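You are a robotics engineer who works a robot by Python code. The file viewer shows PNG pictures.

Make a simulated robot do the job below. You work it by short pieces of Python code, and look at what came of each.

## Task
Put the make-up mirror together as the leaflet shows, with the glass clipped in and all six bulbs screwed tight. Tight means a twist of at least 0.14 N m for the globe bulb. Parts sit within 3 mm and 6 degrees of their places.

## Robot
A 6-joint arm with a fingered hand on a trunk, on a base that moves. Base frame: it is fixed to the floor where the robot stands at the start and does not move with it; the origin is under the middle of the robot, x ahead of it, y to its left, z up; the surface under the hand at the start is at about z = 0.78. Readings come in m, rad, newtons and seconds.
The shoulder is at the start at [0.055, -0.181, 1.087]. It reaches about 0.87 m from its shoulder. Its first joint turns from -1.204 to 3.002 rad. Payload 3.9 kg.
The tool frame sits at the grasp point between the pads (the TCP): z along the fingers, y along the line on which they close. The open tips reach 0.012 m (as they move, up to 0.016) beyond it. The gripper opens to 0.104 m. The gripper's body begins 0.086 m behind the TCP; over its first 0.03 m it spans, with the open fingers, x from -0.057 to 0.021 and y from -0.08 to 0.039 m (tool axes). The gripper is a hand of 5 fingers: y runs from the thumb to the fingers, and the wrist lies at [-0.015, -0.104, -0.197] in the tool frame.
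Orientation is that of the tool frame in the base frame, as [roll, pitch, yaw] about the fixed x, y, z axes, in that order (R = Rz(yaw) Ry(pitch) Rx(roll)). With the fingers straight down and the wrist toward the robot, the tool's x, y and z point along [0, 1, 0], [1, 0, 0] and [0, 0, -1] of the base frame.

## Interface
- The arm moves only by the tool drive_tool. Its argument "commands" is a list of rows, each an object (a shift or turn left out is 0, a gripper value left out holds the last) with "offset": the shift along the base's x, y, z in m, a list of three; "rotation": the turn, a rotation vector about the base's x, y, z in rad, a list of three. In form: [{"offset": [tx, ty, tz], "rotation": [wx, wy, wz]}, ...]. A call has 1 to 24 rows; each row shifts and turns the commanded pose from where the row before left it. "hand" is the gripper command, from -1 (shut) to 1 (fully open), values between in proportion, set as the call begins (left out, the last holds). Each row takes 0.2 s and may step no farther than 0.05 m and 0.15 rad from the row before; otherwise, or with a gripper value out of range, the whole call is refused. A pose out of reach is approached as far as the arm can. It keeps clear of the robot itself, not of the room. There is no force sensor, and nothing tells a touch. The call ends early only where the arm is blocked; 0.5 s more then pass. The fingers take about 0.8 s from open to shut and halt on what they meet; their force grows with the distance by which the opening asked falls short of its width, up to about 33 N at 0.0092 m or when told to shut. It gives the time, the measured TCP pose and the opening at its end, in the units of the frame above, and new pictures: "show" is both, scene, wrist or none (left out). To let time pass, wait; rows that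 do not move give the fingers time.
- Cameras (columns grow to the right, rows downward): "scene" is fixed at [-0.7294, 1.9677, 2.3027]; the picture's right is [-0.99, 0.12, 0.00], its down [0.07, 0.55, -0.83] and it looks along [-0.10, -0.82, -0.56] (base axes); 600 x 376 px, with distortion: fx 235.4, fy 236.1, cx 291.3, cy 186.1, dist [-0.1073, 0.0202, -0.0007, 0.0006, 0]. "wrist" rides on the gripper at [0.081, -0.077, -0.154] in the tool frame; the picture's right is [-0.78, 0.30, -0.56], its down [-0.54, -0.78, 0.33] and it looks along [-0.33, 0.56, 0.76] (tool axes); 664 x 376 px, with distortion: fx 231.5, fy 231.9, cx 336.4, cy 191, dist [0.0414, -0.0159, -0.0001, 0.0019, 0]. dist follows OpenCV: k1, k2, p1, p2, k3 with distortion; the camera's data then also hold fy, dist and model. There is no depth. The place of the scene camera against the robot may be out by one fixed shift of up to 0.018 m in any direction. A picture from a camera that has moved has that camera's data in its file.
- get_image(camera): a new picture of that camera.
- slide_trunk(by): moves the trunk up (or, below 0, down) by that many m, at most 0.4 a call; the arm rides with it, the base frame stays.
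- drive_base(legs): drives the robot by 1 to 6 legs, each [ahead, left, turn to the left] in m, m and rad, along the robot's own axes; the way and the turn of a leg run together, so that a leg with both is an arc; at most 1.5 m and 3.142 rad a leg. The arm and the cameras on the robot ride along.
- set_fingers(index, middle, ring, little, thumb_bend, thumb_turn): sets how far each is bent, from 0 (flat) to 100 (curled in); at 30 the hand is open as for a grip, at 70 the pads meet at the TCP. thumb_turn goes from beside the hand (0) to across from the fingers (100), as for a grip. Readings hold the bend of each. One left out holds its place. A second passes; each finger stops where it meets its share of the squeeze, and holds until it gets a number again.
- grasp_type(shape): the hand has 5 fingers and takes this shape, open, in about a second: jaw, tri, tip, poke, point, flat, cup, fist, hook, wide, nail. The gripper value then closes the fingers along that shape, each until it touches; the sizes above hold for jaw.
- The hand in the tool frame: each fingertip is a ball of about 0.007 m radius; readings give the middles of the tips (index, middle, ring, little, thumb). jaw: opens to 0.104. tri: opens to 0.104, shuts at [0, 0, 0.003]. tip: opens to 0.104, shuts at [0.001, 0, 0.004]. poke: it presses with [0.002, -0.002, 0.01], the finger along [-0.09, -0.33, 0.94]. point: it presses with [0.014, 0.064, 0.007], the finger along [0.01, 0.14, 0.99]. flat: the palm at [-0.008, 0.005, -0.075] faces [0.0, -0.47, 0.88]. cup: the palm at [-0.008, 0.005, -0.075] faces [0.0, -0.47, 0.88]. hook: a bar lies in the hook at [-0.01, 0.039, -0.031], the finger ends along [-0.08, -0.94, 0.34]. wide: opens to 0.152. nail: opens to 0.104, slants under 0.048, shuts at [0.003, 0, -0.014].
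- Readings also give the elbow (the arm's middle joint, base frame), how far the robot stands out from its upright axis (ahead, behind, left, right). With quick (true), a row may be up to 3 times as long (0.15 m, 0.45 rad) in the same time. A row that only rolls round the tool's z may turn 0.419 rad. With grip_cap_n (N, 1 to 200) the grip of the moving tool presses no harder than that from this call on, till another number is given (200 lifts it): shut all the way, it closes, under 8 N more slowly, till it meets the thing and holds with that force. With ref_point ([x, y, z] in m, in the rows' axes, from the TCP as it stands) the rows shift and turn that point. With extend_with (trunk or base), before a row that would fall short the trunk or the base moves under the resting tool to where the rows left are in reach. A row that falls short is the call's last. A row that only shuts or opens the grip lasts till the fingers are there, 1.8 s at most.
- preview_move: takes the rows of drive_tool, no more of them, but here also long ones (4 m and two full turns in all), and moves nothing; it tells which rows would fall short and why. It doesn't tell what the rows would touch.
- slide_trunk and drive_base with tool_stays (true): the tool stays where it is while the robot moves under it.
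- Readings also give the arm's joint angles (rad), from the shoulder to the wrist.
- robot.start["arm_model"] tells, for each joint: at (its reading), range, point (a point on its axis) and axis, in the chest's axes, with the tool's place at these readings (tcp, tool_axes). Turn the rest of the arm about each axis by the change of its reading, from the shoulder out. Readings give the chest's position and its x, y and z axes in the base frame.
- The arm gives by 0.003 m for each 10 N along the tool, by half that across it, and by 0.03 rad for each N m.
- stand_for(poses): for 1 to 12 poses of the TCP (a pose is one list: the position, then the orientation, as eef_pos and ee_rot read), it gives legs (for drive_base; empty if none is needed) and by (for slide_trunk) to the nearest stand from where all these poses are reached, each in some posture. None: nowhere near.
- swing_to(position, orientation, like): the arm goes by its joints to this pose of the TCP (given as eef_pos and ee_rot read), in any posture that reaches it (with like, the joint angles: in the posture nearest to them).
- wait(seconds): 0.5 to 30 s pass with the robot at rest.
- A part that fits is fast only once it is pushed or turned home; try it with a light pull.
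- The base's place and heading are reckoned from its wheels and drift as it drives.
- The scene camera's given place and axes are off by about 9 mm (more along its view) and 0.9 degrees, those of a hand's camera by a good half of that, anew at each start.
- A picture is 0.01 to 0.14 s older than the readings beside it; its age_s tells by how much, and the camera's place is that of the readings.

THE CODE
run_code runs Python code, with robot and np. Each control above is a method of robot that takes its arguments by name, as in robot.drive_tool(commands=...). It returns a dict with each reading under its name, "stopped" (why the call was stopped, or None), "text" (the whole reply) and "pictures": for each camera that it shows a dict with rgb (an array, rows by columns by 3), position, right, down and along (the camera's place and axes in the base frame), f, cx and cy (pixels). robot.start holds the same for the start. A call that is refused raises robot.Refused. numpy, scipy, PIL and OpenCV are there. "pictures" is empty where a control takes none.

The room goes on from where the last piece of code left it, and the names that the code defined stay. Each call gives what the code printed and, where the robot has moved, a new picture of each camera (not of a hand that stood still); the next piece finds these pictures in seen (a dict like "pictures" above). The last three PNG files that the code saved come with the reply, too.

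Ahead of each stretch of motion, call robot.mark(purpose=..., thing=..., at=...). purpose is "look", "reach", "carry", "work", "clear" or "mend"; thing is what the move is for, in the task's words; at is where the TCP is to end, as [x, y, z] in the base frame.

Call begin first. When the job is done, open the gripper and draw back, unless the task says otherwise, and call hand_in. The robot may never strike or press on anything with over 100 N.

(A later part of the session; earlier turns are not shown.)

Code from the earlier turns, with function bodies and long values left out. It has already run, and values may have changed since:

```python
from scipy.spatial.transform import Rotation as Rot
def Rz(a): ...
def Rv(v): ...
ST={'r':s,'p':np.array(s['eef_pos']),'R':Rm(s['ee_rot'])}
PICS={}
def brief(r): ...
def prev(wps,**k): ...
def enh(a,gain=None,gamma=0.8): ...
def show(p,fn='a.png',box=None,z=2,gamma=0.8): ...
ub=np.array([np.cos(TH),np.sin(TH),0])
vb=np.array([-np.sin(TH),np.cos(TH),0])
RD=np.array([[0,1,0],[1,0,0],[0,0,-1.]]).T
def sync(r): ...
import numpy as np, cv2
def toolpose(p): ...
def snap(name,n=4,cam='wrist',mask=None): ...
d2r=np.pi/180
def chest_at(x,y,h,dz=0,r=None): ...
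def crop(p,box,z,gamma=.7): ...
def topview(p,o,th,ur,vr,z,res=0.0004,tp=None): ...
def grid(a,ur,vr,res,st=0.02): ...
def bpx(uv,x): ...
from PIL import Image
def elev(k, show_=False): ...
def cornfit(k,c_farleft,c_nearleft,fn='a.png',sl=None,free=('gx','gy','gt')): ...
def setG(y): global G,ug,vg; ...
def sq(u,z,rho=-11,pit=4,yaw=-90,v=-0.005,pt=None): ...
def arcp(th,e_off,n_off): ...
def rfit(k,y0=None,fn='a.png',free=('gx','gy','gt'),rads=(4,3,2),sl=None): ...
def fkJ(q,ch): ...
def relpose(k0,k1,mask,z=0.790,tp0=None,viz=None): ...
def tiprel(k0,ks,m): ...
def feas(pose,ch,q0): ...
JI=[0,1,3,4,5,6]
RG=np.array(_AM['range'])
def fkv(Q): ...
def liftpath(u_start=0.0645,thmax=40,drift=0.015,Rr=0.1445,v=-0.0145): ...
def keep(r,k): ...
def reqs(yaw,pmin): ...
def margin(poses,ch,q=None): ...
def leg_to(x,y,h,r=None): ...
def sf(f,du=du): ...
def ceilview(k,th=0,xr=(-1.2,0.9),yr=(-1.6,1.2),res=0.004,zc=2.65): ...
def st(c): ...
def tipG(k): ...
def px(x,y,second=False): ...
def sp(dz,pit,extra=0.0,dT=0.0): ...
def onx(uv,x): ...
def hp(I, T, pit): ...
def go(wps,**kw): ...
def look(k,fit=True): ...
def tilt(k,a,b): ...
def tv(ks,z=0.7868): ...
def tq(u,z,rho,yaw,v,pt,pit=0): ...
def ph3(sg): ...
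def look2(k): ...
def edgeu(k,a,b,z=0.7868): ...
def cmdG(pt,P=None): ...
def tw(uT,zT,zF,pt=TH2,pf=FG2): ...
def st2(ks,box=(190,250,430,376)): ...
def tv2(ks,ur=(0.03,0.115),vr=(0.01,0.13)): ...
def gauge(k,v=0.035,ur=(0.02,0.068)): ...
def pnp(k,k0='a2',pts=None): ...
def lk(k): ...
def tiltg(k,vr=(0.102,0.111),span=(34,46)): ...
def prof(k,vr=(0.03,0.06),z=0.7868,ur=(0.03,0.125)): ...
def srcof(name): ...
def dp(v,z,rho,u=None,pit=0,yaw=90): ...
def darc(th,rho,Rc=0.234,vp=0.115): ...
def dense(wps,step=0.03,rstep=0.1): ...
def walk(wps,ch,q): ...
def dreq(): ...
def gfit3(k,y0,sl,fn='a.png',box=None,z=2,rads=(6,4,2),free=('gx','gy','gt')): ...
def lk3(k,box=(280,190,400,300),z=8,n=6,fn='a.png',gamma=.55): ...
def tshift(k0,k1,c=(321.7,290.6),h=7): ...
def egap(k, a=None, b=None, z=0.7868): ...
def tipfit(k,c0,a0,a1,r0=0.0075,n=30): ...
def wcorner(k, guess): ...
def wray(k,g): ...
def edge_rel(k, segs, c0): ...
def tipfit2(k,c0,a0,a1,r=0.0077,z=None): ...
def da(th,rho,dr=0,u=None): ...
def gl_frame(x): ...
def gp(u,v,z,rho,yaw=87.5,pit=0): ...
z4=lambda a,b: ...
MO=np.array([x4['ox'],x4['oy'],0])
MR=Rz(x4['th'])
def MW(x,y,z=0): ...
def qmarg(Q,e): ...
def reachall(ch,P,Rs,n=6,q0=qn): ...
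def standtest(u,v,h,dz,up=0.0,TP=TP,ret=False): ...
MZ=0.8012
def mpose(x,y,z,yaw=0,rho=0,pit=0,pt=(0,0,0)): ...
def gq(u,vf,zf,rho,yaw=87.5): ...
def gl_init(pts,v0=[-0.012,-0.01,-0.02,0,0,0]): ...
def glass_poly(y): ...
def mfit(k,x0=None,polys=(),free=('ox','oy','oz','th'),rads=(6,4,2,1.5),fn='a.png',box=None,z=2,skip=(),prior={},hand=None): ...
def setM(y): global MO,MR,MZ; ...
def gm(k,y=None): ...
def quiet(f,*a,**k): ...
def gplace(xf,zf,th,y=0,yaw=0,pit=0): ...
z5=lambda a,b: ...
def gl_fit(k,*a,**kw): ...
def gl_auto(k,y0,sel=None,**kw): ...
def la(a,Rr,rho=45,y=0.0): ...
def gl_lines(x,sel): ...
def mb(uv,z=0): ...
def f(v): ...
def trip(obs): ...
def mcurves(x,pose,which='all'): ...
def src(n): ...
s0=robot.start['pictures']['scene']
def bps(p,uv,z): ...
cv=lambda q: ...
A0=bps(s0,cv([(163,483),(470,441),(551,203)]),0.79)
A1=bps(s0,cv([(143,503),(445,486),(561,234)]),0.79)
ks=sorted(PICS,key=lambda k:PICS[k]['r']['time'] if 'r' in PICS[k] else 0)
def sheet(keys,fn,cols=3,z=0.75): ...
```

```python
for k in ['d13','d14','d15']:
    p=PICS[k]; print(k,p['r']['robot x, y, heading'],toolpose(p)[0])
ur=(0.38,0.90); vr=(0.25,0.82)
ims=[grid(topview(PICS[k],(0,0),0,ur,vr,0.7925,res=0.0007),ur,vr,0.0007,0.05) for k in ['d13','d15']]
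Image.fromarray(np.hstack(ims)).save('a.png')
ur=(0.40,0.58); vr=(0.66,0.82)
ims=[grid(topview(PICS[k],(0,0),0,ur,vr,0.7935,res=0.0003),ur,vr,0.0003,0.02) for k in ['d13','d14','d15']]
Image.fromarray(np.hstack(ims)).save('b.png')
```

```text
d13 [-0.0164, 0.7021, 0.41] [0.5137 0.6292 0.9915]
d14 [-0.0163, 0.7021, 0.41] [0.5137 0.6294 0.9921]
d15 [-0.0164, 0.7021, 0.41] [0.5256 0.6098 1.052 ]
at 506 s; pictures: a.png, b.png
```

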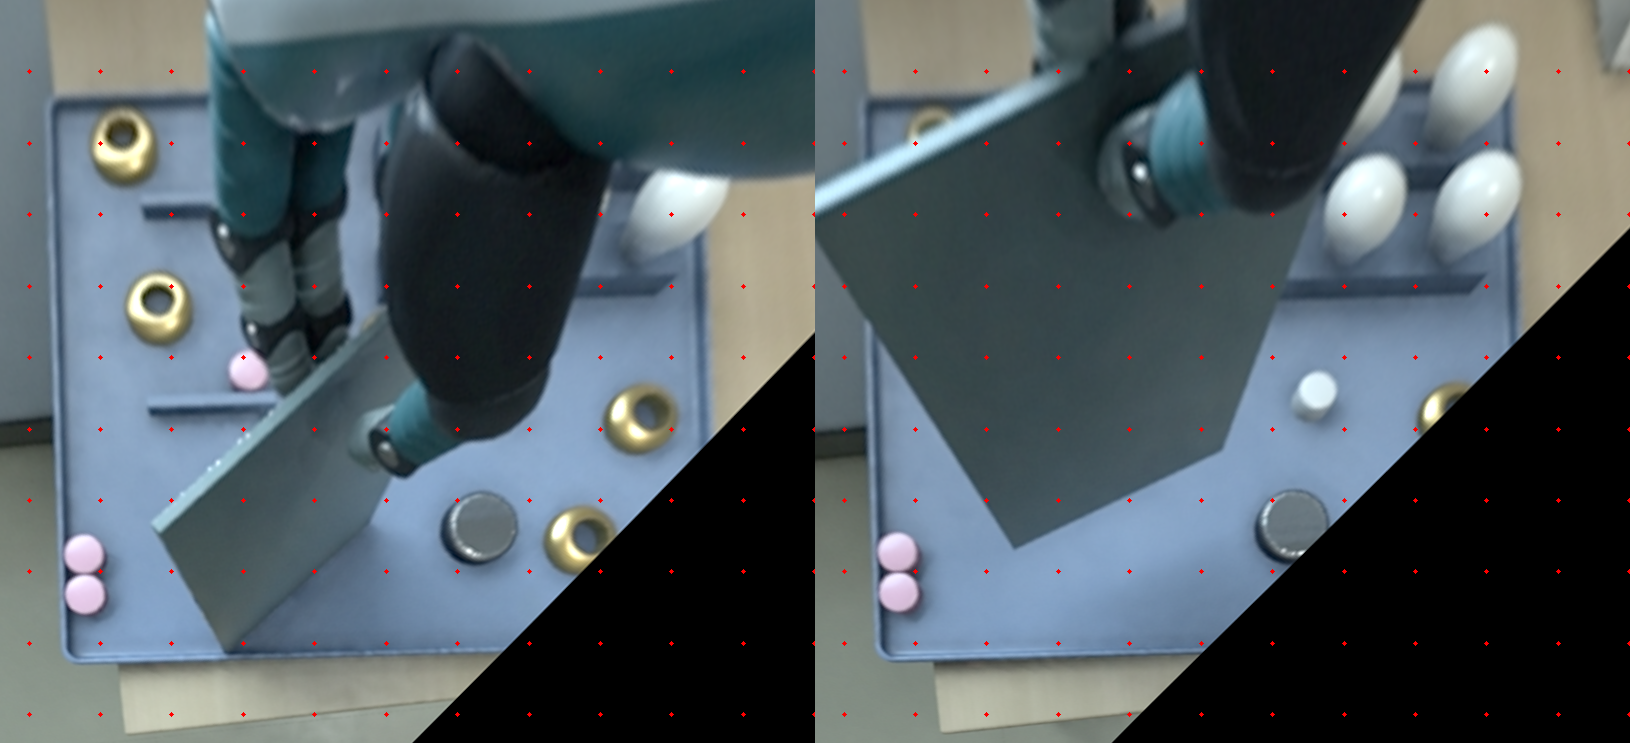

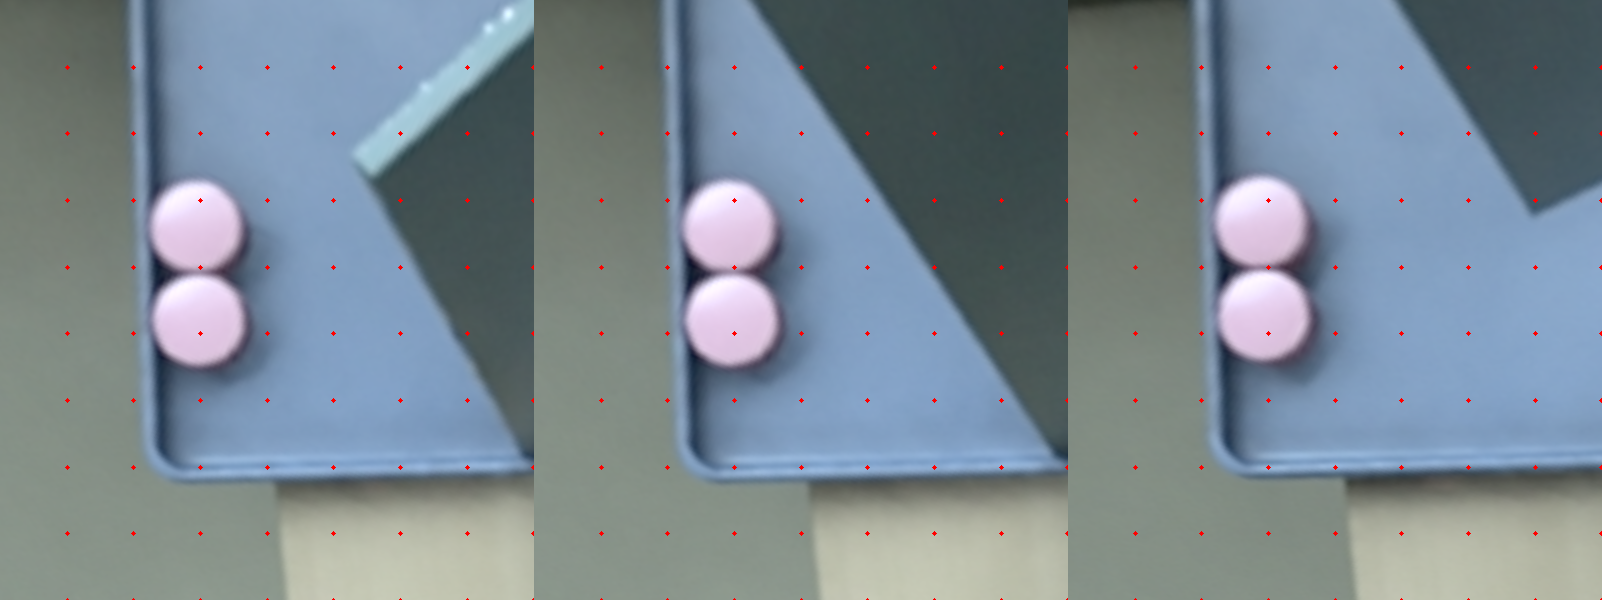

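```python
def tp_(x,y,z,yaw=0,rho=0,pit=0,pt=(0,0,0)):
    R0=Rz(yaw*d2r)@RD; R=Rv(pit*d2r*R0[:,1])@Rv(-rho*d2r*R0[:,0])@R0
    return np.array([x,y,z])-R@np.array(pt,float),R
print(tp_(0,0,0,0,10)[1].round(3))
q_now=np.array(ST['r']['joint angles'])
for (u,v,h) in [(0.12,0.62,0.45),(0.12,0.66,0.45),(0.12,0.58,0.6),(0.10,0.55,0.7),(0.12,0.7,0.35),(0.145,0.46,0.7),(0.145,0.46,0.9),(0.08,0.46,0.9)]:
  for dz in [0,0.06,0.12]:
    b=u*ub+v*vb; ch=chest_at(b[0],b[1],h,dz); p0,R0=fkv(q_now[None])[:2]; cur=(ch[0]+ch[1]@p0[0],ch[1]@R0[0])
    W=[cur,tp_(0.51,0.80,0.88,6),tp_(0.51,0.80,0.794,6),tp_(0.507,0.725,0.794,11),tp_(0.507,0.72,0.82,11),tp_(0.515,0.695,0.80,5,10),tp_(0.57,0.70,0.80,5,10),tp_(0.55,0.70,0.796,5,2)]
    m,Q=walk(W,ch,q_now); print(u,v,h,dz,'min marg',m.min().round(3),'q2min',Q[:,1].min().round(2),'q6',Q[:,5].min().round(2),Q[:,5].max().round(2),'q4',Q[:,3].max().round(2),'end',Q[-1].round(2))
```

```text
[[ 0.     0.985  0.174]
 [ 1.     0.     0.   ]
 [ 0.     0.174 -0.985]]
0.12 0.62 0.45 0 min marg -1.738 q2min -0.4 q6 -1.95 -1.13 q4 2.15 end [ 0.26 -0.4   0.    1.99 -0.68 -1.4   0.12]
0.12 0.62 0.45 0.06 min marg -1.428 q2min -0.4 q6 -1.94 -0.98 q4 2.03 end [ 0.17 -0.4   0.    1.88 -0.63 -1.24  0.22]
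0.12 0.62 0.45 0.12 min marg -1.12 q2min -0.4 q6 -1.94 -0.83 q4 2.0 end [ 0.12 -0.39  0.    1.74 -0.6  -1.08  0.34]
0.12 0.66 0.45 0 min marg -1.306 q2min -0.4 q6 -1.95 -1.22 q4 2.22 end [ 0.23 -0.38  0.    2.07 -0.55 -1.47  0.13]
0.12 0.66 0.45 0.06 min marg -1.103 q2min -0.4 q6 -1.94 -1.04 q4 2.1 end [ 0.14 -0.33  0.    1.96 -0.51 -1.3   0.22]
0.12 0.66 0.45 0.12 min marg -0.857 q2min -0.4 q6 -1.94 -0.88 q4 2.02 end [ 0.08 -0.28  0.    1.82 -0.49 -1.12  0.32]
0.12 0.58 0.6 0 min marg -1.132 q2min -0.4 q6 -1.94 -1.15 q4 2.14 end [ 0.25 -0.4   0.    2.01 -0.7  -1.44  0.27]
0.12 0.58 0.6 0.06 min marg -0.99 q2min -0.4 q6 -1.94 -1.01 q4 2.02 end [ 0.16 -0.38  0.    1.9  -0.66 -1.28  0.38]
0.12 0.58 0.6 0.12 min marg -0.79 q2min -0.4 q6 -1.94 -0.88 q4 1.99 end [ 0.11 -0.32  0.    1.75 -0.64 -1.13  0.5 ]
0.1 0.55 0.7 0 min marg -0.621 q2min -0.4 q6 -1.94 -1.23 q4 2.07 end [ 0.3  -0.31  0.    1.96 -0.65 -1.5   0.4 ]
0.1 0.55 0.7 0.06 min marg -0.538 q2min -0.4 q6 -1.94 -1.09 q4 1.98 end [ 0.21 -0.27  0.    1.85 -0.63 -1.34  0.51]
0.1 0.55 0.7 0.12 min marg -0.405 q2min -0.4 q6 -1.94 -0.96 q4 1.98 end [ 0.16 -0.23  0.    1.71 -0.62 -1.18  0.63]
0.12 0.7 0.35 0 min marg -1.437 q2min -0.4 q6 -1.95 -1.26 q4 2.23 end [ 0.25 -0.37  0.    2.07 -0.48 -1.48  0.05]
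0.12 0.7 0.35 0.06 min marg -1.186 q2min -0.4 q6 -1.94 -1.07 q4 2.11 end [ 0.15 -0.32  0.    1.96 -0.44 -1.3   0.13]
0.12 0.7 0.35 0.12 min marg -0.913 q2min -0.4 q6 -1.94 -0.89 q4 2.03 end [ 0.09 -0.28  0.    1.82 -0.42 -1.12  0.21]
0.145 0.46 0.7 0 min marg -1.408 q2min -0.4 q6 -1.94 -0.99 q4 1.98 end [ 0.31 -0.4   0.    1.82 -0.99 -1.34  0.42]
0.145 0.46 0.7 0.06 min marg -1.269 q2min -0.4 q6 -1.94 -0.94 q4 1.98 end [ 0.23 -0.4   0.    1.71 -0.94 -1.22  0.56]
0.145 0.46 0.7 0.12 min marg -1.071 q2min -0.4 q6 -1.94 -0.87 q4 1.98 end [ 0.19 -0.4   0.    1.55 -0.92 -1.09  0.72]
0.145 0.46 0.9 0 min marg -0.613 q2min -0.4 q6 -1.94 -1.21 q4 2.03 end [ 0.27 -0.39  0.    1.95 -0.84 -1.51  0.56]
0.145 0.46 0.9 0.06 min marg -0.536 q2min -0.4 q6 -1.94 -1.11 q4 1.98 end [ 0.18 -0.35  0.    1.84 -0.8  -1.37  0.69]
0.145 0.46 0.9 0.12 min marg -0.409 q2min -0.4 q6 -1.94 -1.02 q4 1.98 end [ 0.13 -0.3   0.    1.7  -0.79 -1.23  0.83]
0.08 0.46 0.9 0 min marg -0.226 q2min -0.4 q6 -1.94 -1.37 q4 1.98 end [ 0.4  -0.17  0.    1.82 -0.64 -1.57  0.64]
0.08 0.46 0.9 0.06 min marg -0.215 q2min -0.39 q6 -1.94 -1.23 q4 1.98 end [ 0.32 -0.15  0.    1.72 -0.63 -1.42  0.74]
0.08 0.46 0.9 0.12 min marg -0.186 q2min -0.36 q6 -1.94 -1.1 q4 1.98 end [ 0.27 -0.13  0.    1.57 -0.63 -1.26  0.86]
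at 506 s; pictures: none, as the robot has not moved
```

```python
Wp=[tp_(0.51,0.805,0.86,6),tp_(0.51,0.805,0.794,6),tp_(0.507,0.725,0.794,11),tp_(0.515,0.695,0.81,5,10),tp_(0.57,0.70,0.80,5,10),tp_(0.55,0.70,0.796,5,2),tp_(0.55,0.68,0.90,5,2)]
res=[]
for u in [0.0,0.04,0.08,0.12]:
 for v in [0.4,0.46,0.52,0.58,0.64,0.7]:
  for h in [0.5,0.7,0.9,1.1]:
   for dz in [0,0.06,0.12,0.18]:
    b=u*ub+v*vb; ch=chest_at(b[0],b[1],h,dz)
    Q,e=reachall(ch,np.array([w[0] for w in Wp]),np.array([w[1] for w in Wp])); m=np.where(Q[:,5]>0,-1,qmarg(Q,e))
    res.append((m.min(),u,v,h,dz))
res=np.array(res)
for v in [0.4,0.46,0.52,0.58,0.64,0.7]:
    for dz in [0,0.06,0.12,0.18]:
        s=res[(res[:,2]==v)&(res[:,4]==dz)]; s=s[np.argsort(-s[:,0])][:3]; print(v,dz,[tuple(np.round(x[[0,1,3]],2).tolist()) for x in s])
```

```text
0.4 0 [(0.12, 0.0, 1.1), (0.06, 0.04, 1.1), (-0.04, 0.08, 1.1)]
0.4 0.06 [(0.15, 0.0, 1.1), (0.07, 0.04, 1.1), (-0.03, 0.08, 1.1)]
0.4 0.12 [(0.15, 0.0, 1.1), (0.08, 0.04, 1.1), (-0.01, 0.08, 1.1)]
0.4 0.18 [(0.16, 0.0, 1.1), (0.09, 0.04, 1.1), (0.01, 0.08, 1.1)]
0.46 0 [(0.05, 0.0, 1.1), (-0.03, 0.0, 0.9), (-0.04, 0.04, 1.1)]
0.46 0.06 [(0.21, 0.0, 1.1), (0.14, 0.04, 1.1), (0.03, 0.08, 1.1)]
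0.46 0.12 [(0.22, 0.0, 1.1), (0.14, 0.04, 1.1), (0.05, 0.08, 1.1)]
0.46 0.18 [(0.22, 0.0, 1.1), (0.15, 0.04, 1.1), (0.06, 0.08, 1.1)]
0.52 0 [(0.16, 0.0, 1.1), (0.06, 0.0, 0.9), (0.04, 0.04, 1.1)]
0.52 0.06 [(0.27, 0.0, 1.1), (0.18, 0.04, 1.1), (0.09, 0.08, 1.1)]
0.52 0.12 [(0.31, 0.0, 1.1), (0.23, 0.04, 1.1), (0.13, 0.08, 1.1)]
0.52 0.18 [(0.3, 0.0, 1.1), (0.23, 0.04, 1.1), (0.14, 0.08, 1.1)]
0.58 0 [(0.1, 0.0, 0.9), (0.01, 0.04, 0.9), (-0.1, 0.0, 0.7)]
0.58 0.06 [(0.18, 0.0, 0.9), (0.08, 0.04, 0.9), (-0.05, 0.08, 0.9)]
0.58 0.12 [(0.18, 0.0, 0.9), (0.16, 0.08, 1.1), (0.1, 0.12, 1.1)]
0.58 0.18 [(0.4, 0.0, 1.1), (0.32, 0.04, 1.1), (0.24, 0.08, 1.1)]
0.64 0 [(0.02, 0.0, 0.7), (-0.06, 0.0, 0.9), (-0.09, 0.08, 0.9)]
0.64 0.06 [(0.32, 0.0, 0.9), (0.03, 0.0, 0.7), (-0.02, 0.04, 0.9)]
0.64 0.12 [(0.3, 0.0, 0.9), (0.22, 0.04, 0.9), (0.11, 0.08, 0.9)]
0.64 0.18 [(0.28, 0.0, 0.9), (0.21, 0.04, 0.9), (0.12, 0.08, 0.9)]
0.7 0 [(0.19, 0.0, 0.7), (0.09, 0.04, 0.7), (-0.04, 0.08, 0.7)]
0.7 0.06 [(0.19, 0.0, 0.7), (0.1, 0.04, 0.7), (-0.02, 0.08, 0.7)]
0.7 0.12 [(0.18, 0.0, 0.7), (0.1, 0.04, 0.7), (0.0, 0.08, 0.7)]
0.7 0.18 [(0.41, 0.0, 0.9), (0.35, 0.04, 0.9), (0.27, 0.08, 0.9)]
at 506 s; pictures: none, as the robot has not moved
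```

```python
print(RG.round(2), JI)
def MWp(x,y,z): return MO+MR@np.array([x,y,0])+[0,0,MZ+z]
PT={'c34':(0.55,0.69,0.796),'r6':(0.787,0.694,0.796),'r2':(0.548,0.352,0.796),'r4':(0.793,0.603,0.796),
 'pNR':MWp(-0.1237,-0.0422,0.012),'pFR':MWp(0.1237,-0.0422,0.012),'pFL':MWp(0.1237,0.0422,0.012),'pNL':MWp(-0.1237,0.0422,0.012),'sFR':MWp(0.0985,-0.1145,0.012),'sNR':MWp(-0.0985,-0.1145,0.012)}
names=list(PT); TPn=np.array([PT[k] for k in names],float)
yw=np.arange(-90,91,15)
def stt(u,v,h,dz,P_=TPn,up=0.0,yw=yw):
    b=u*ub+v*vb; ch=chest_at(b[0],b[1],h,dz); P=np.repeat(P_+[0,0,up],len(yw),0); Rs=np.array([Rz(y*d2r)@RD for y in yw]*len(P_))
    Q,e=reachall(ch,P,Rs); m=np.where(Q[:,5]>0,-1,qmarg(Q,e)); return m.reshape(len(P_),-1),Q.reshape(len(P_),-1,7)
import time; t0=time.time()
res=[]
for u in [0.04,0.09,0.14]:
 for v in [0.1,0.18,0.26,0.34,0.42]:
  for h in [0.7,0.9,1.1,1.3,1.5]:
   for dz in [0.06,0.18]:
    m,Q=stt(u,v,h,dz); res.append((m.max(1).min(),u,v,h,dz,m.max(1)))
res.sort(key=lambda r:-r[0]); print(names,time.time()-t0)
for r_ in res[:15]: print(np.round(r_[:5],2),r_[5].round(2))
```

```text
[[-1.15  2.97]
 [-0.4   2.57]
 [ 0.    0.  ]
 [ 0.03  2.51]
 [-2.86  2.86]
 [-2.01  2.01]
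 [-3.    3.  ]] [0, 1, 3, 4, 5, 6]
['c34', 'r6', 'r2', 'r4', 'pNR', 'pFR', 'pFL', 'pNL', 'sFR', 'sNR'] 10.236786603927612
[-0.42  0.09  0.34  0.9   0.18] [ 0.2  -0.42  0.57 -0.07 -0.15 -0.42 -0.03  0.13 -0.41  0.32]
[-0.5   0.14  0.26  0.9   0.18] [ 0.01 -0.5   0.52 -0.09 -0.36  0.29  0.43 -0.14  0.21 -0.49]
[-0.5   0.09  0.42  0.7   0.06] [ 0.1   0.03  0.29  0.31 -0.21 -0.5   0.01  0.12 -0.36 -0.03]
[-0.53  0.14  0.42  0.7   0.18] [ 0.04 -0.07  0.51  0.24  0.15 -0.27 -0.07  0.06 -0.53  0.3 ]
[-0.58  0.14  0.34  0.7   0.18] [-0.06 -0.58  0.56 -0.11 -0.02 -0.08  0.28  0.24 -0.16  0.37]
[-0.58  0.09  0.34  0.7   0.06] [-0.02 -0.22  0.39  0.12  0.09 -0.02  0.34 -0.58 -0.11 -0.29]
[-0.6   0.09  0.26  0.9   0.18] [ 0.09 -0.6   0.64 -0.29 -0.12 -0.04  0.28 -0.05 -0.32  0.  ]
[-0.6   0.04  0.42  0.9   0.06] [ 0.47 -0.15  0.31  0.25 -0.6  -0.51 -0.39 -0.27 -0.6   0.02]
[-0.64  0.09  0.26  0.7   0.06] [-0.06 -0.64  0.44 -0.2  -0.47  0.33  0.45 -0.29  0.27  0.06]
[-0.66  0.04  0.34  0.9   0.18] [ 0.26 -0.48  0.66 -0.28  0.29 -0.66 -0.24  0.25 -0.66  0.25]
[-0.66  0.04  0.26  0.9   0.06] [ 0.15 -0.45  0.49 -0.41 -0.66  0.03  0.32 -0.48 -0.12 -0.44]
[-0.68  0.14  0.34  0.9   0.18] [ 0.11 -0.13  0.48  0.25 -0.55 -0.04  0.3  -0.4  -0.16 -0.68]
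[-0.68  0.04  0.42  0.7   0.06] [ 0.18 -0.42  0.42 -0.11  0.   -0.68 -0.43 -0.02 -0.62  0.29]
[-0.71  0.04  0.26  1.1   0.18] [ 0.32 -0.53  0.67 -0.31 -0.71 -0.24 -0.06 -0.37 -0.35  0.11]
[-0.71  0.09  0.42  0.9   0.18] [ 0.35 -0.15  0.6   0.18  0.15 -0.55 -0.2  -0.47 -0.71 -0.02]
at 506 s; pictures: none, as the robot has not moved
```

```python
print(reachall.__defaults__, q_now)
src('fkv')
b=0.14*ub+0.26*vb; ch=chest_at(b[0],b[1],0.9,0.18)
m,Q=stt(0.14,0.26,0.9,0.18); print(m.round(2)); print(Q[4].round(2))
```

```text
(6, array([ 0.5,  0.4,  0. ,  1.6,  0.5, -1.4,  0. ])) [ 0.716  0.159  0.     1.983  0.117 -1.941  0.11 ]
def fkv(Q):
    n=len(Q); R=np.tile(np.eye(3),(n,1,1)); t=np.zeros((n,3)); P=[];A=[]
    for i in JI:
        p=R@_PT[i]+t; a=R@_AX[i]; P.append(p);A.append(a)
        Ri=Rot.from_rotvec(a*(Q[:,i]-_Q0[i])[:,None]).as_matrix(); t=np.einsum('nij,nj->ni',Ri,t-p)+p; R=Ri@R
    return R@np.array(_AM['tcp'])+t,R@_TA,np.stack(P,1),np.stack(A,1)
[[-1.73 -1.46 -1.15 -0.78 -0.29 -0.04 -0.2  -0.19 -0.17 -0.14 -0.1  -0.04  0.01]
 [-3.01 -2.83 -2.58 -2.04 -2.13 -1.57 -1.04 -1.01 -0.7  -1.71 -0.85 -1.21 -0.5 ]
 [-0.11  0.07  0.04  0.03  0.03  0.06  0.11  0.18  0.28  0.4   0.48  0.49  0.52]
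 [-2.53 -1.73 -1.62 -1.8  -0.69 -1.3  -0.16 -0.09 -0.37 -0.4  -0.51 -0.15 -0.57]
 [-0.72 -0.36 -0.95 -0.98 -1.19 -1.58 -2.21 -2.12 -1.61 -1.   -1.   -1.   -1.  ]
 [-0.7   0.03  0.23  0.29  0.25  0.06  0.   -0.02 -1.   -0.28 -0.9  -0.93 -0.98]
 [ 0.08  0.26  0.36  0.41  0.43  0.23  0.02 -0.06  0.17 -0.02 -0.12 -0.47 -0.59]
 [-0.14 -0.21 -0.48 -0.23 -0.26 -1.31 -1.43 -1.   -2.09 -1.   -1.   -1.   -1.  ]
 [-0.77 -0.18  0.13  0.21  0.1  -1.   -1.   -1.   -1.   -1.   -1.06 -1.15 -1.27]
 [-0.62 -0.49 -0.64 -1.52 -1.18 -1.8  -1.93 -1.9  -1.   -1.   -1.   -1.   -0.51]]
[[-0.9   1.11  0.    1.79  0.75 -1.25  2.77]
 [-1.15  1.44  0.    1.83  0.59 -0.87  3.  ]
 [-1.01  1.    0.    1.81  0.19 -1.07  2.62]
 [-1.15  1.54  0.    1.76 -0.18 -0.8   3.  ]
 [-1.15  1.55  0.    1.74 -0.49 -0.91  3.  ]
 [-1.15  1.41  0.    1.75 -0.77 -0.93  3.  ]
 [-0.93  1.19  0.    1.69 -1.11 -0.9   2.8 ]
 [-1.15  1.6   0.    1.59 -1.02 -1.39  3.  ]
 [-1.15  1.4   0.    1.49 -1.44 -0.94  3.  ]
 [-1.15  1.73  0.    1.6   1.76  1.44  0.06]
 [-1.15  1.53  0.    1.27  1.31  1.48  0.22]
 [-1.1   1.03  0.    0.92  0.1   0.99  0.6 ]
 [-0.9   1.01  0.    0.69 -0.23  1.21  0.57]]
at 506 s; pictures: none, as the robot has not moved
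```

```python
rH=PICS['d13']['r']; print(rH['chest position'],rH['chest axes'],rH['trunk travel left (down, up)'],rH['robot x, y, heading'])
print(ST['r']['chest position'],ST['r']['chest axes'],ST['r']['trunk travel left (down, up)'])
rL=dict(ST['r'])
def chz(x,y,h,tr):
    # chest for trunk height tr (0.05 = now, 0.22 = earlier), by interpolation
    f=(tr-0.05)/0.17; a=chest_at(x,y,h,0,rL); b=chest_at(x,y,h,0,rH)
    return a[0]+f*(b[0]-a[0]), Rv(f*Rot.from_matrix(b[1]@a[1].T).as_rotvec())@a[1]
for (u,v,h) in [(0.04,0.64,0.9),(0.04,0.70,0.7),(0.0,0.70,0.6),(0.02,0.66,0.75),(0.0,0.6,0.85),(0.057,0.70,0.41),(0.02,0.74,0.55)]:
  for tr in [0.05,0.11,0.16,0.22]:
    b=u*ub+v*vb; ch=chz(b[0],b[1],h,tr); p0,R0=fkv(q_now[None])[:2]; cur=(ch[0]+ch[1]@p0[0],ch[1]@R0[0])
    m,Q=walk([cur]+Wp,ch,q_now); print(u,v,h,tr,'cur',cur[0].round(2),'min marg',m[3:].min().round(3),'q2min',Q[:,1].min().round(2),'q6',Q[:,5].min().round(2),Q[:,5].max().round(2),'q4',Q[:,3].max().round(2),'end',Q[-5].round(2))
```

```text
[-0.0348, 0.685, 1.3169] [[0.9173, 0.3981, -0.0052], [-0.3981, 0.9173, 0.0025], [0.0057, -0.0002, 1.0]] [-0.42, 0.037] [-0.0164, 0.7021, 0.41]
[0.0583, 0.1311, 1.1462] [[0.9753, 0.1884, -0.1151], [-0.1893, 0.9819, 0.0025], [0.1135, 0.0194, 0.9933]] [-0.25, 0.207]
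0.04 0.64 0.9 0.05 cur [0.53 0.89 0.94] min marg -0.124 q2min 0.07 q6 -1.94 -1.48 q4 2.41 end [-0.03  0.65  0.    2.18  0.06 -1.6   1.07]
0.04 0.64 0.9 0.11 cur [0.53 0.89 1.02] min marg 0.158 q2min 0.05 q6 -1.94 -1.3 q4 2.28 end [-0.07  0.49  0.    2.   -0.07 -1.43  0.99]
0.04 0.64 0.9 0.16 cur [0.52 0.89 1.09] min marg 0.197 q2min 0.04 q6 -1.94 -1.14 q4 2.15 end [-0.09  0.39  0.    1.84 -0.15 -1.28  0.97]
0.04 0.64 0.9 0.22 cur [0.52 0.89 1.17] min marg 0.205 q2min 0.04 q6 -1.94 -0.95 q4 2.01 end [-0.09  0.31  0.    1.61 -0.24 -1.09  0.98]
0.04 0.7 0.7 0.05 cur [0.56 0.84 0.94] min marg 0.092 q2min -0.08 q6 -1.94 -1.42 q4 2.31 end [ 0.12  0.44  0.    2.11  0.   -1.58  0.73]
0.04 0.7 0.7 0.11 cur [0.56 0.84 1.02] min marg 0.095 q2min -0.07 q6 -1.94 -1.22 q4 2.19 end [ 0.05  0.34  0.    1.95 -0.08 -1.38  0.71]
0.04 0.7 0.7 0.16 cur [0.56 0.83 1.09] min marg 0.101 q2min -0.07 q6 -1.94 -1.06 q4 2.07 end [ 0.02  0.28  0.    1.79 -0.14 -1.22  0.71]
0.04 0.7 0.7 0.22 cur [0.56 0.83 1.17] min marg 0.11 q2min -0.06 q6 -1.94 -0.86 q4 2.0 end [ 0.    0.23  0.    1.56 -0.21 -1.02  0.74]
0.0 0.7 0.6 0.05 cur [0.53 0.77 0.94] min marg 0.029 q2min -0.14 q6 -1.94 -1.36 q4 2.07 end [ 0.35  0.25  0.    1.88 -0.08 -1.53  0.51]
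0.0 0.7 0.6 0.11 cur [0.53 0.77 1.02] min marg 0.039 q2min -0.13 q6 -1.94 -1.16 q4 1.98 end [ 0.27  0.21  0.    1.73 -0.13 -1.33  0.53]
0.0 0.7 0.6 0.16 cur [0.53 0.77 1.09] min marg 0.05 q2min -0.12 q6 -1.94 -1.0 q4 1.98 end [ 0.23  0.18  0.    1.57 -0.16 -1.17  0.55]
0.0 0.7 0.6 0.22 cur [0.53 0.77 1.17] min marg 0.065 q2min -0.1 q6 -1.94 -0.78 q4 1.98 end [ 0.21  0.15  0.    1.33 -0.22 -0.96  0.6 ]
0.02 0.66 0.75 0.05 cur [0.53 0.82 0.94] min marg 0.1 q2min -0.07 q6 -1.94 -1.43 q4 2.21 end [ 0.21  0.37  0.    2.02 -0.06 -1.59  0.71]
0.02 0.66 0.75 0.11 cur [0.53 0.82 1.02] min marg 0.103 q2min -0.07 q6 -1.94 -1.23 q4 2.1 end [ 0.13  0.3   0.    1.86 -0.13 -1.39  0.72]
0.02 0.66 0.75 0.16 cur [0.53 0.82 1.09] min marg 0.108 q2min -0.06 q6 -1.94 -1.07 q4 1.99 end [ 0.09  0.25  0.    1.7  -0.18 -1.23  0.73]
0.02 0.66 0.75 0.22 cur [0.53 0.82 1.17] min marg 0.115 q2min -0.05 q6 -1.94 -0.87 q4 1.98 end [ 0.08  0.21  0.    1.48 -0.25 -1.03  0.78]
0.0 0.6 0.85 0.05 cur [0.5  0.82 0.94] min marg 0.107 q2min -0.02 q6 -1.94 -1.45 q4 2.11 end [ 0.28  0.35  0.    1.93 -0.12 -1.6   0.76]
0.0 0.6 0.85 0.11 cur [0.5  0.82 1.02] min marg 0.146 q2min -0.02 q6 -1.94 -1.26 q4 2.01 end [ 0.2   0.29  0.    1.77 -0.18 -1.41  0.78]
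0.0 0.6 0.85 0.16 cur [0.5  0.82 1.09] min marg 0.146 q2min -0.02 q6 -1.94 -1.1 q4 1.98 end [ 0.16  0.25  0.    1.61 -0.23 -1.24  0.81]
0.0 0.6 0.85 0.22 cur [0.5  0.81 1.17] min marg 0.148 q2min -0.02 q6 -1.94 -0.9 q4 1.98 end [ 0.15  0.21  0.    1.38 -0.3  -1.04  0.87]
0.057 0.7 0.41 0.05 cur [0.59 0.66 0.94] min marg -0.415 q2min -0.4 q6 -1.94 -1.33 q4 2.1 end [ 0.37 -0.15  0.    1.92 -0.33 -1.51  0.22]
0.057 0.7 0.41 0.11 cur [0.59 0.66 1.02] min marg -0.284 q2min -0.4 q6 -1.94 -1.14 q4 1.98 end [ 0.27 -0.13  0.    1.77 -0.33 -1.31  0.28]
0.057 0.7 0.41 0.16 cur [0.59 0.66 1.09] min marg -0.223 q2min -0.4 q6 -1.94 -0.97 q4 1.98 end [ 0.22 -0.11  0.    1.62 -0.33 -1.15  0.34]
0.057 0.7 0.41 0.22 cur [0.59 0.66 1.17] min marg -0.217 q2min -0.39 q6 -1.94 -0.77 q4 1.98 end [ 0.19 -0.1   0.    1.4  -0.35 -0.95  0.42]
0.02 0.74 0.55 0.05 cur [0.55 0.79 0.94] min marg 0.03 q2min -0.14 q6 -1.94 -1.36 q4 2.15 end [ 0.29  0.3   0.    1.97 -0.01 -1.53  0.5 ]
0.02 0.74 0.55 0.11 cur [0.55 0.78 1.02] min marg 0.04 q2min -0.13 q6 -1.94 -1.16 q4 2.03 end [ 0.2   0.25  0.    1.81 -0.07 -1.33  0.5 ]
0.02 0.74 0.55 0.16 cur [0.55 0.78 1.09] min marg 0.052 q2min -0.12 q6 -1.94 -0.99 q4 1.98 end [ 0.16  0.21  0.    1.65 -0.11 -1.17  0.51]
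0.02 0.74 0.55 0.22 cur [0.54 0.78 1.17] min marg 0.067 q2min -0.1 q6 -1.94 -0.79 q4 1.98 end [ 0.15  0.17  0.    1.42 -0.16 -0.96  0.54]
at 506 s; pictures: none, as the robot has not moved
```

```python
robot.mark(purpose='mend',thing='parts tray (push it back to its place)',at=[0.51,0.805,0.80])
r=robot.slide_trunk(by=0.10); sync(r); brief(r)
r=robot.grasp_type(shape='tri'); sync(r); print(r['fingertips'])
b=0.02*ub+0.66*vb; L=leg_to(b[0],b[1],0.75); print(L)
r=robot.drive_base(legs=[L]); sync(r); brief(r); print(r['robot x, y, heading'],r['text'].split('time:')[0])
p=snap('A1',4); show(p,'a.png',z=2)
```

```text
t 508.2 pos [0.6405, -0.0358, 1.0321] rot [3.141, 0.0, 1.684] gap 0.0553 q [0.668, 0.14, 0.0, 1.888, 0.096, -1.876, 0.091] stopped None
[[0.0095, 0.0549, 0.0041], [-0.0095, 0.0595, 0.0037], [-0.025, -0.0052, -0.058], [-0.0361, -0.0073, -0.0643], [-0.0005, -0.0584, 0.0019]]
[0.14390899517355143, 0.5190220482625245, 0.5609999999999999]
t 512.9 pos [0.5428, 0.8051, 1.0343] rot [-3.14, 0.0, 2.231] gap 0.0963 q [0.67, 0.14, 0.0, 1.89, 0.096, -1.881, 0.091] stopped None
[-0.0463, 0.6411, 0.733] 
A1 4 tcp [0.5405 0.8057 1.0339] err mm [-2.2772  0.6261 -0.4039] rot err [ 0.0026  0.0018 -0.003 ]
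at 515 s; pictures: scene, wrist, a.png
```

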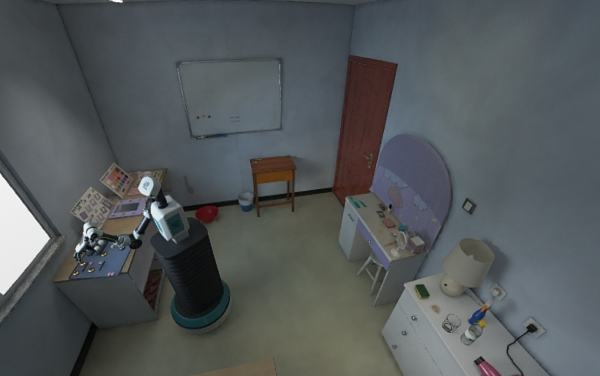

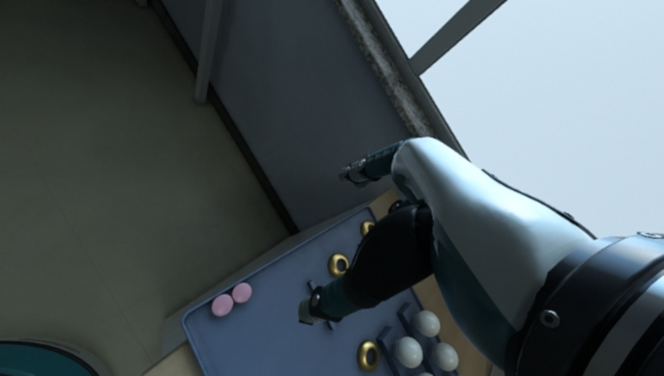

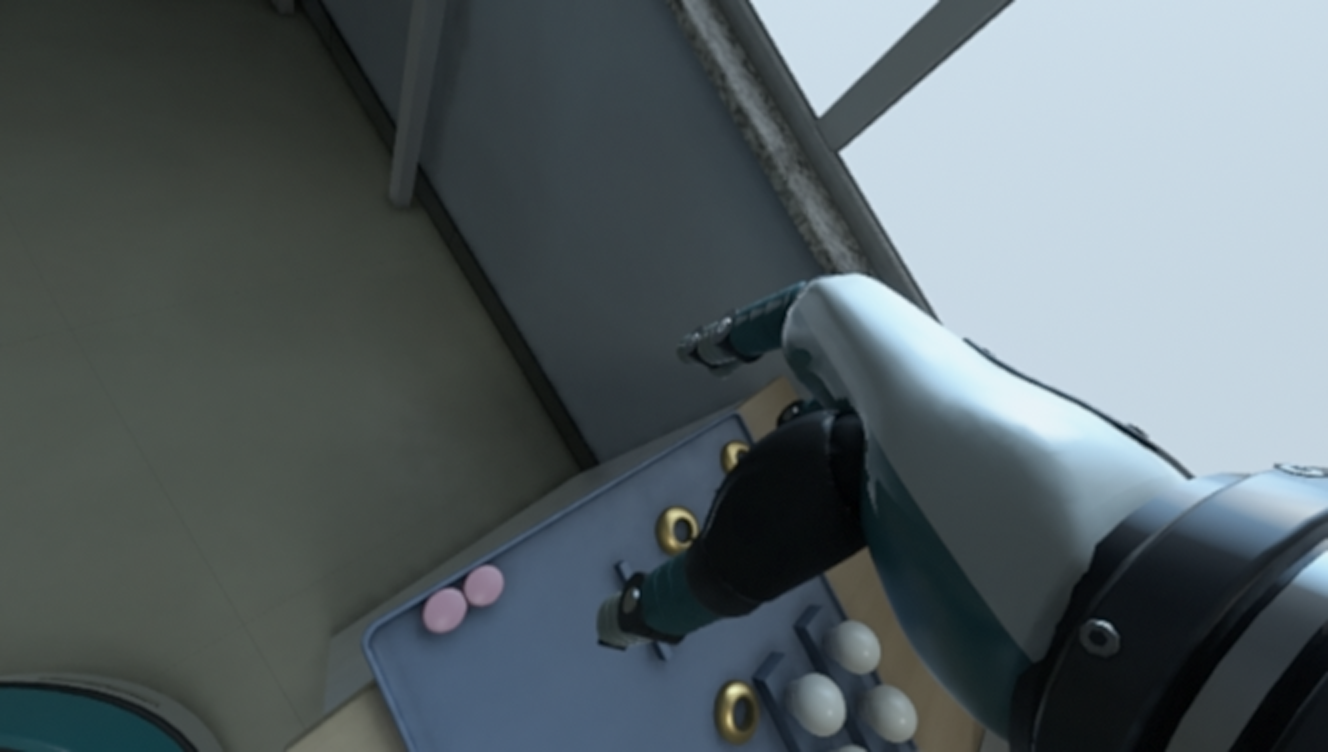

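```python
W=[tp_(0.51,0.805,0.87,6)]; prev(W)
r=go(W,step=0.035,rstep=0.11,hand=0.8); print(r['fingertips'])
p=snap('A2',6); show(p,'a.png',z=2)
ur=(0.40,0.70); vr=(0.62,0.82)
ims=[grid(topview(PICS[k],(0,0),0,ur,vr,0.7935,res=0.0004),ur,vr,0.0004,0.02) for k in ['A1','A2']]
Image.fromarray(np.hstack(ims)).save('b.png')
```

```text
5 every row is in reach
fingertips at the last pose, as now bent (base frame): [[0.564, 0.819, 0.866], [0.568, 0.801, 0.865], [0.504, 0.779, 0.924], [0.504, 0.768, 0.93], [0.45, 0.798, 0.867]]
t 519.1 pos [0.5067, 0.8045, 0.8699] rot [-3.139, 0.0, 1.677] gap 0.0959 q [0.351, -0.117, 0.0, 1.712, -0.478, -1.482, 0.545] stopped None
  err mm [-3.3 -0.5 -0.1] rad [-0.     0.003  0.001]
[[0.0076, 0.0511, 0.0051], [-0.0085, 0.0543, 0.0045], [-0.0247, -0.0069, -0.0545], [-0.0352, -0.0073, -0.0617], [-0.0004, -0.0533, 0.0039]]
A2 7 tcp [0.5072 0.8055 0.8686] err mm [-2.8477  0.4868 -1.4393] rot err [ 0.0038  0.0038 -0.0007]
at 519 s; pictures: scene, wrist, a.png, b.png
```

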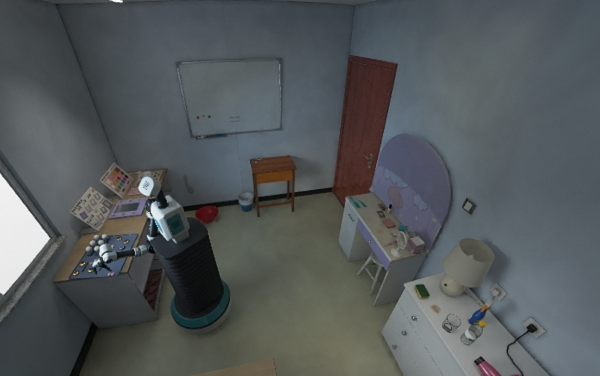

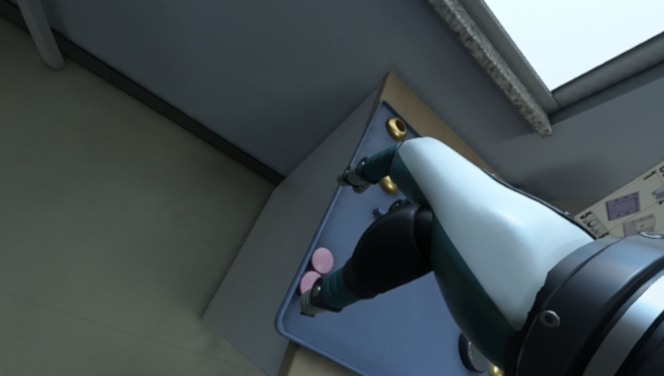

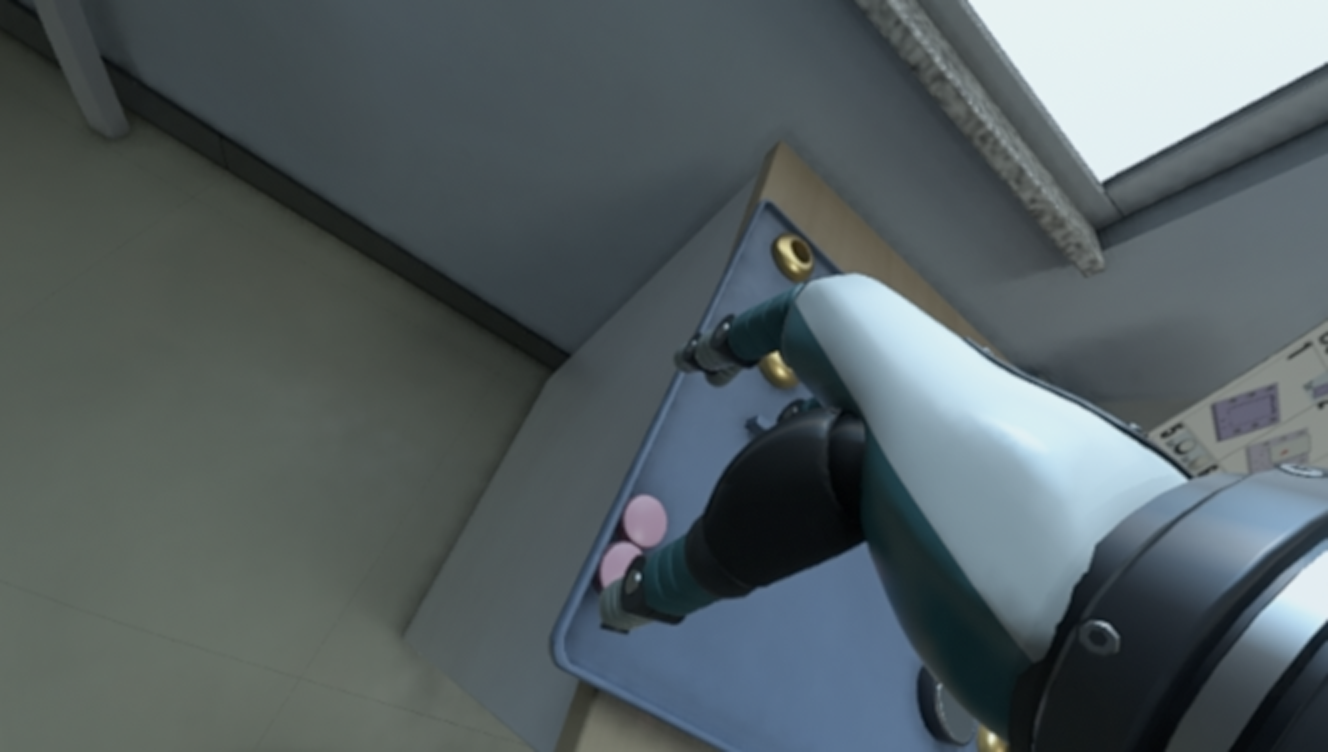

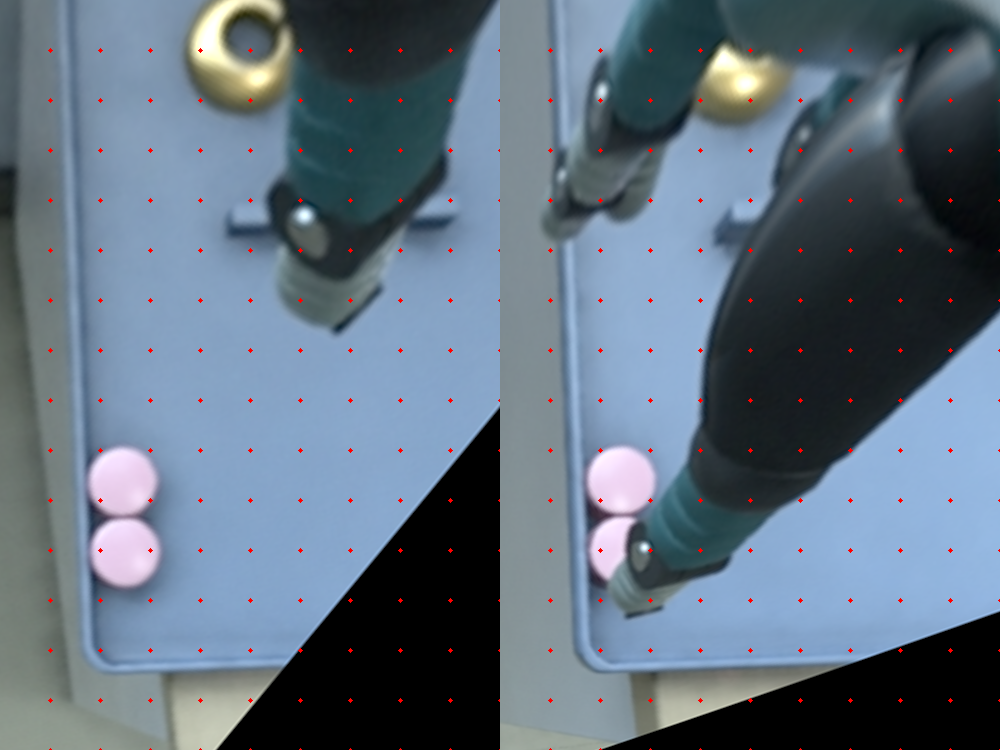

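```python
robot.mark(purpose='mend',thing='parts tray (push it back to its place)',at=[0.51,0.739,0.797])
OF=np.array([-0.003,0.0,-0.0005])
def tq(x,y,z,*a,**k):
    p,R=tp_(x,y,z,*a,**k); return p-OF,R
W=[tq(0.508,0.813,0.812,6)+(0.03,),tq(0.508,0.811,0.7955,6)+(0.012,),tq(0.508,0.802,0.7955,6)+(0.009,),tq(0.507,0.739,0.7955,11.5)+(0.009,)]
prev(W); r=go(W)
p=snap('A3',4); show(p,'a.png',z=2)
ps2=snap('sc21',6,cam='scene')
a=crop(dict(rgb=s0['rgb'].astype(np.float32)),(45,195,165,295),6); b=crop(ps2,(45,195,165,295),6)
Image.fromarray(np.hstack([a,b])).save('b.png')
```

```text
13 every row is in reach
fingertips at the last pose, as now bent (base frame): [[0.557, 0.756, 0.79], [0.564, 0.74, 0.791], [0.507, 0.712, 0.85], [0.508, 0.701, 0.857], [0.456, 0.727, 0.792]]
t 522.9 pos [0.5091, 0.7382, 0.7963] rot [-3.14, -0.007, 1.769] gap 0.0941 q [0.134, 0.068, 0.0, 1.752, -0.26, -1.297, 0.552] stopped None
  err mm [-0.9 -0.8  0.3] rad [ 0.007  0.003 -0.003]
A3 5 tcp [0.5093 0.7405 0.7959] err mm [-0.6568  1.513  -0.1227] rot err [ 0.0079  0.0021 -0.0049]
at 523 s; pictures: scene, wrist, a.png, b.png
```

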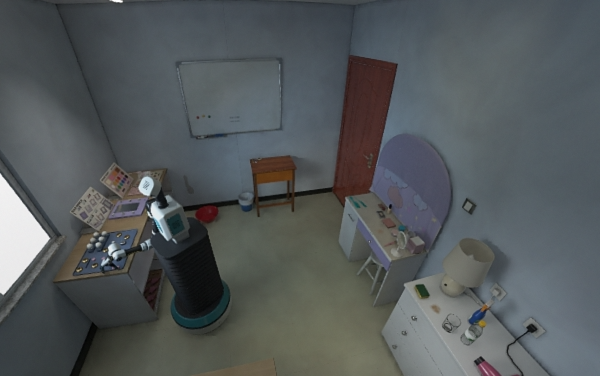

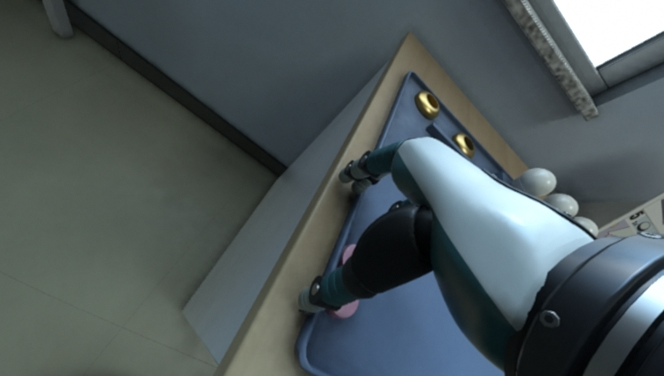

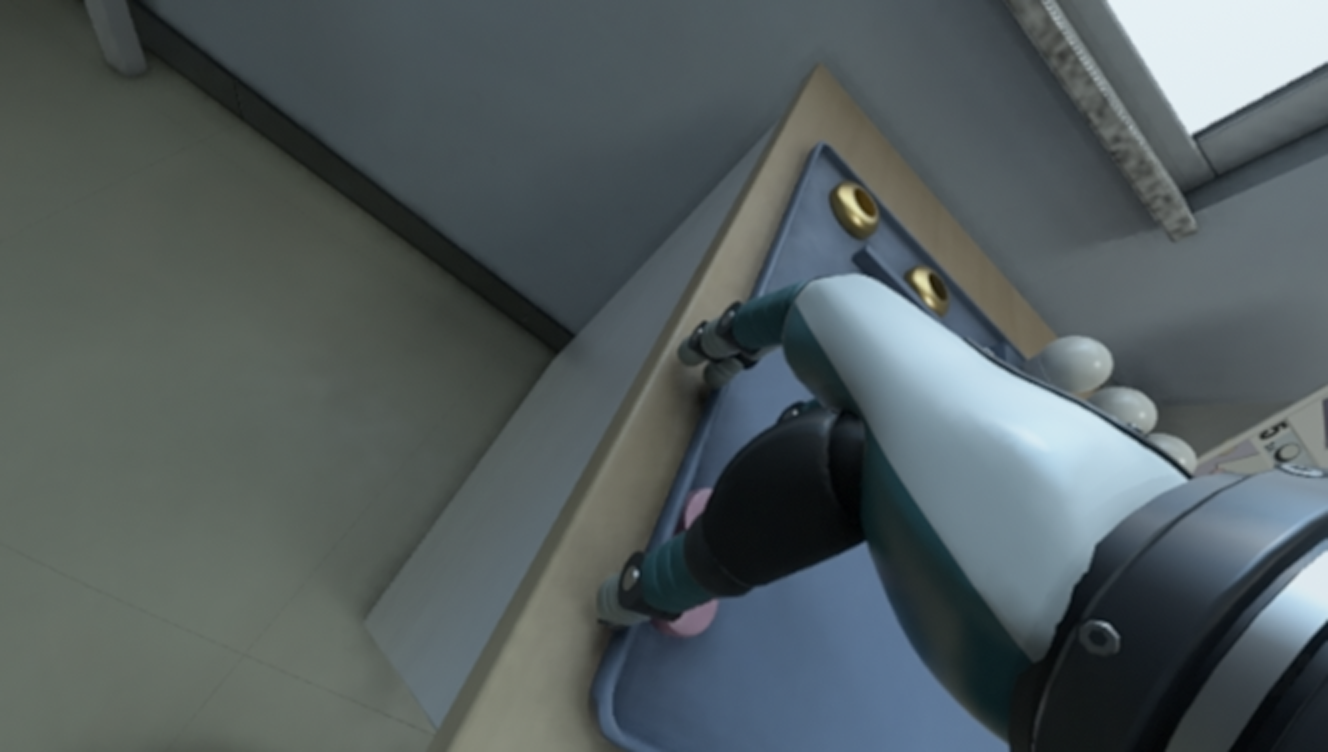

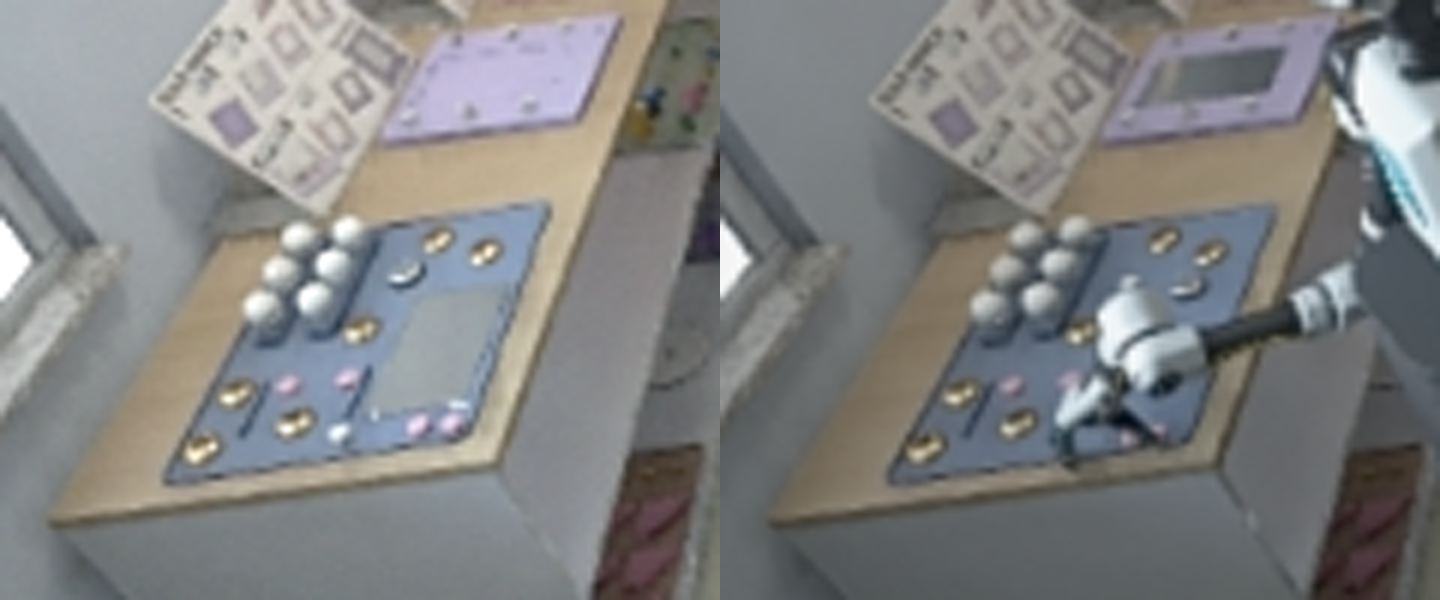

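```python
robot.mark(purpose='reach',thing='pink clip',at=[0.51,0.715,0.82])
TH_=(-0.0004,-0.0533,0.0039)
W=[tq(0.505,0.742,0.81,11.5,2)+(0.012,),tq(0.44,0.712,0.825,5,10,pt=TH_)+(0.02,)]
prev(W); r=go(W)
p=snap('A4',6); show(p,'a.png',z=2)
ur=(0.40,0.70); vr=(0.56,0.78)
ims=[grid(topview(PICS[k],(0,0),0,ur,vr,0.7935,res=0.0004),ur,vr,0.0004,0.02) for k in ['A3','A4']]
Image.fromarray(np.hstack(ims)).save('b.png')
```

```text
4 every row is in reach
fingertips at the last pose, as now bent (base frame): [[0.547, 0.729, 0.843], [0.547, 0.713, 0.842], [0.479, 0.69, 0.892], [0.478, 0.679, 0.898], [0.441, 0.714, 0.825]]
t 524.8 pos [0.493, 0.7151, 0.8356] rot [2.968, 0.001, 1.656] gap 0.0939 q [0.014, 0.002, 0.0, 1.93, -0.487, -1.244, 0.648] stopped None
  err mm [-1.6 -1.8 -3. ] rad [-0.001  0.001 -0.002]
A4 7 tcp [0.4928 0.7157 0.8364] err mm [-1.7558 -1.1725 -2.226 ] rot err [ 0.0047  0.0013 -0.002 ]
at 525 s; pictures: scene, wrist, a.png, b.png
```

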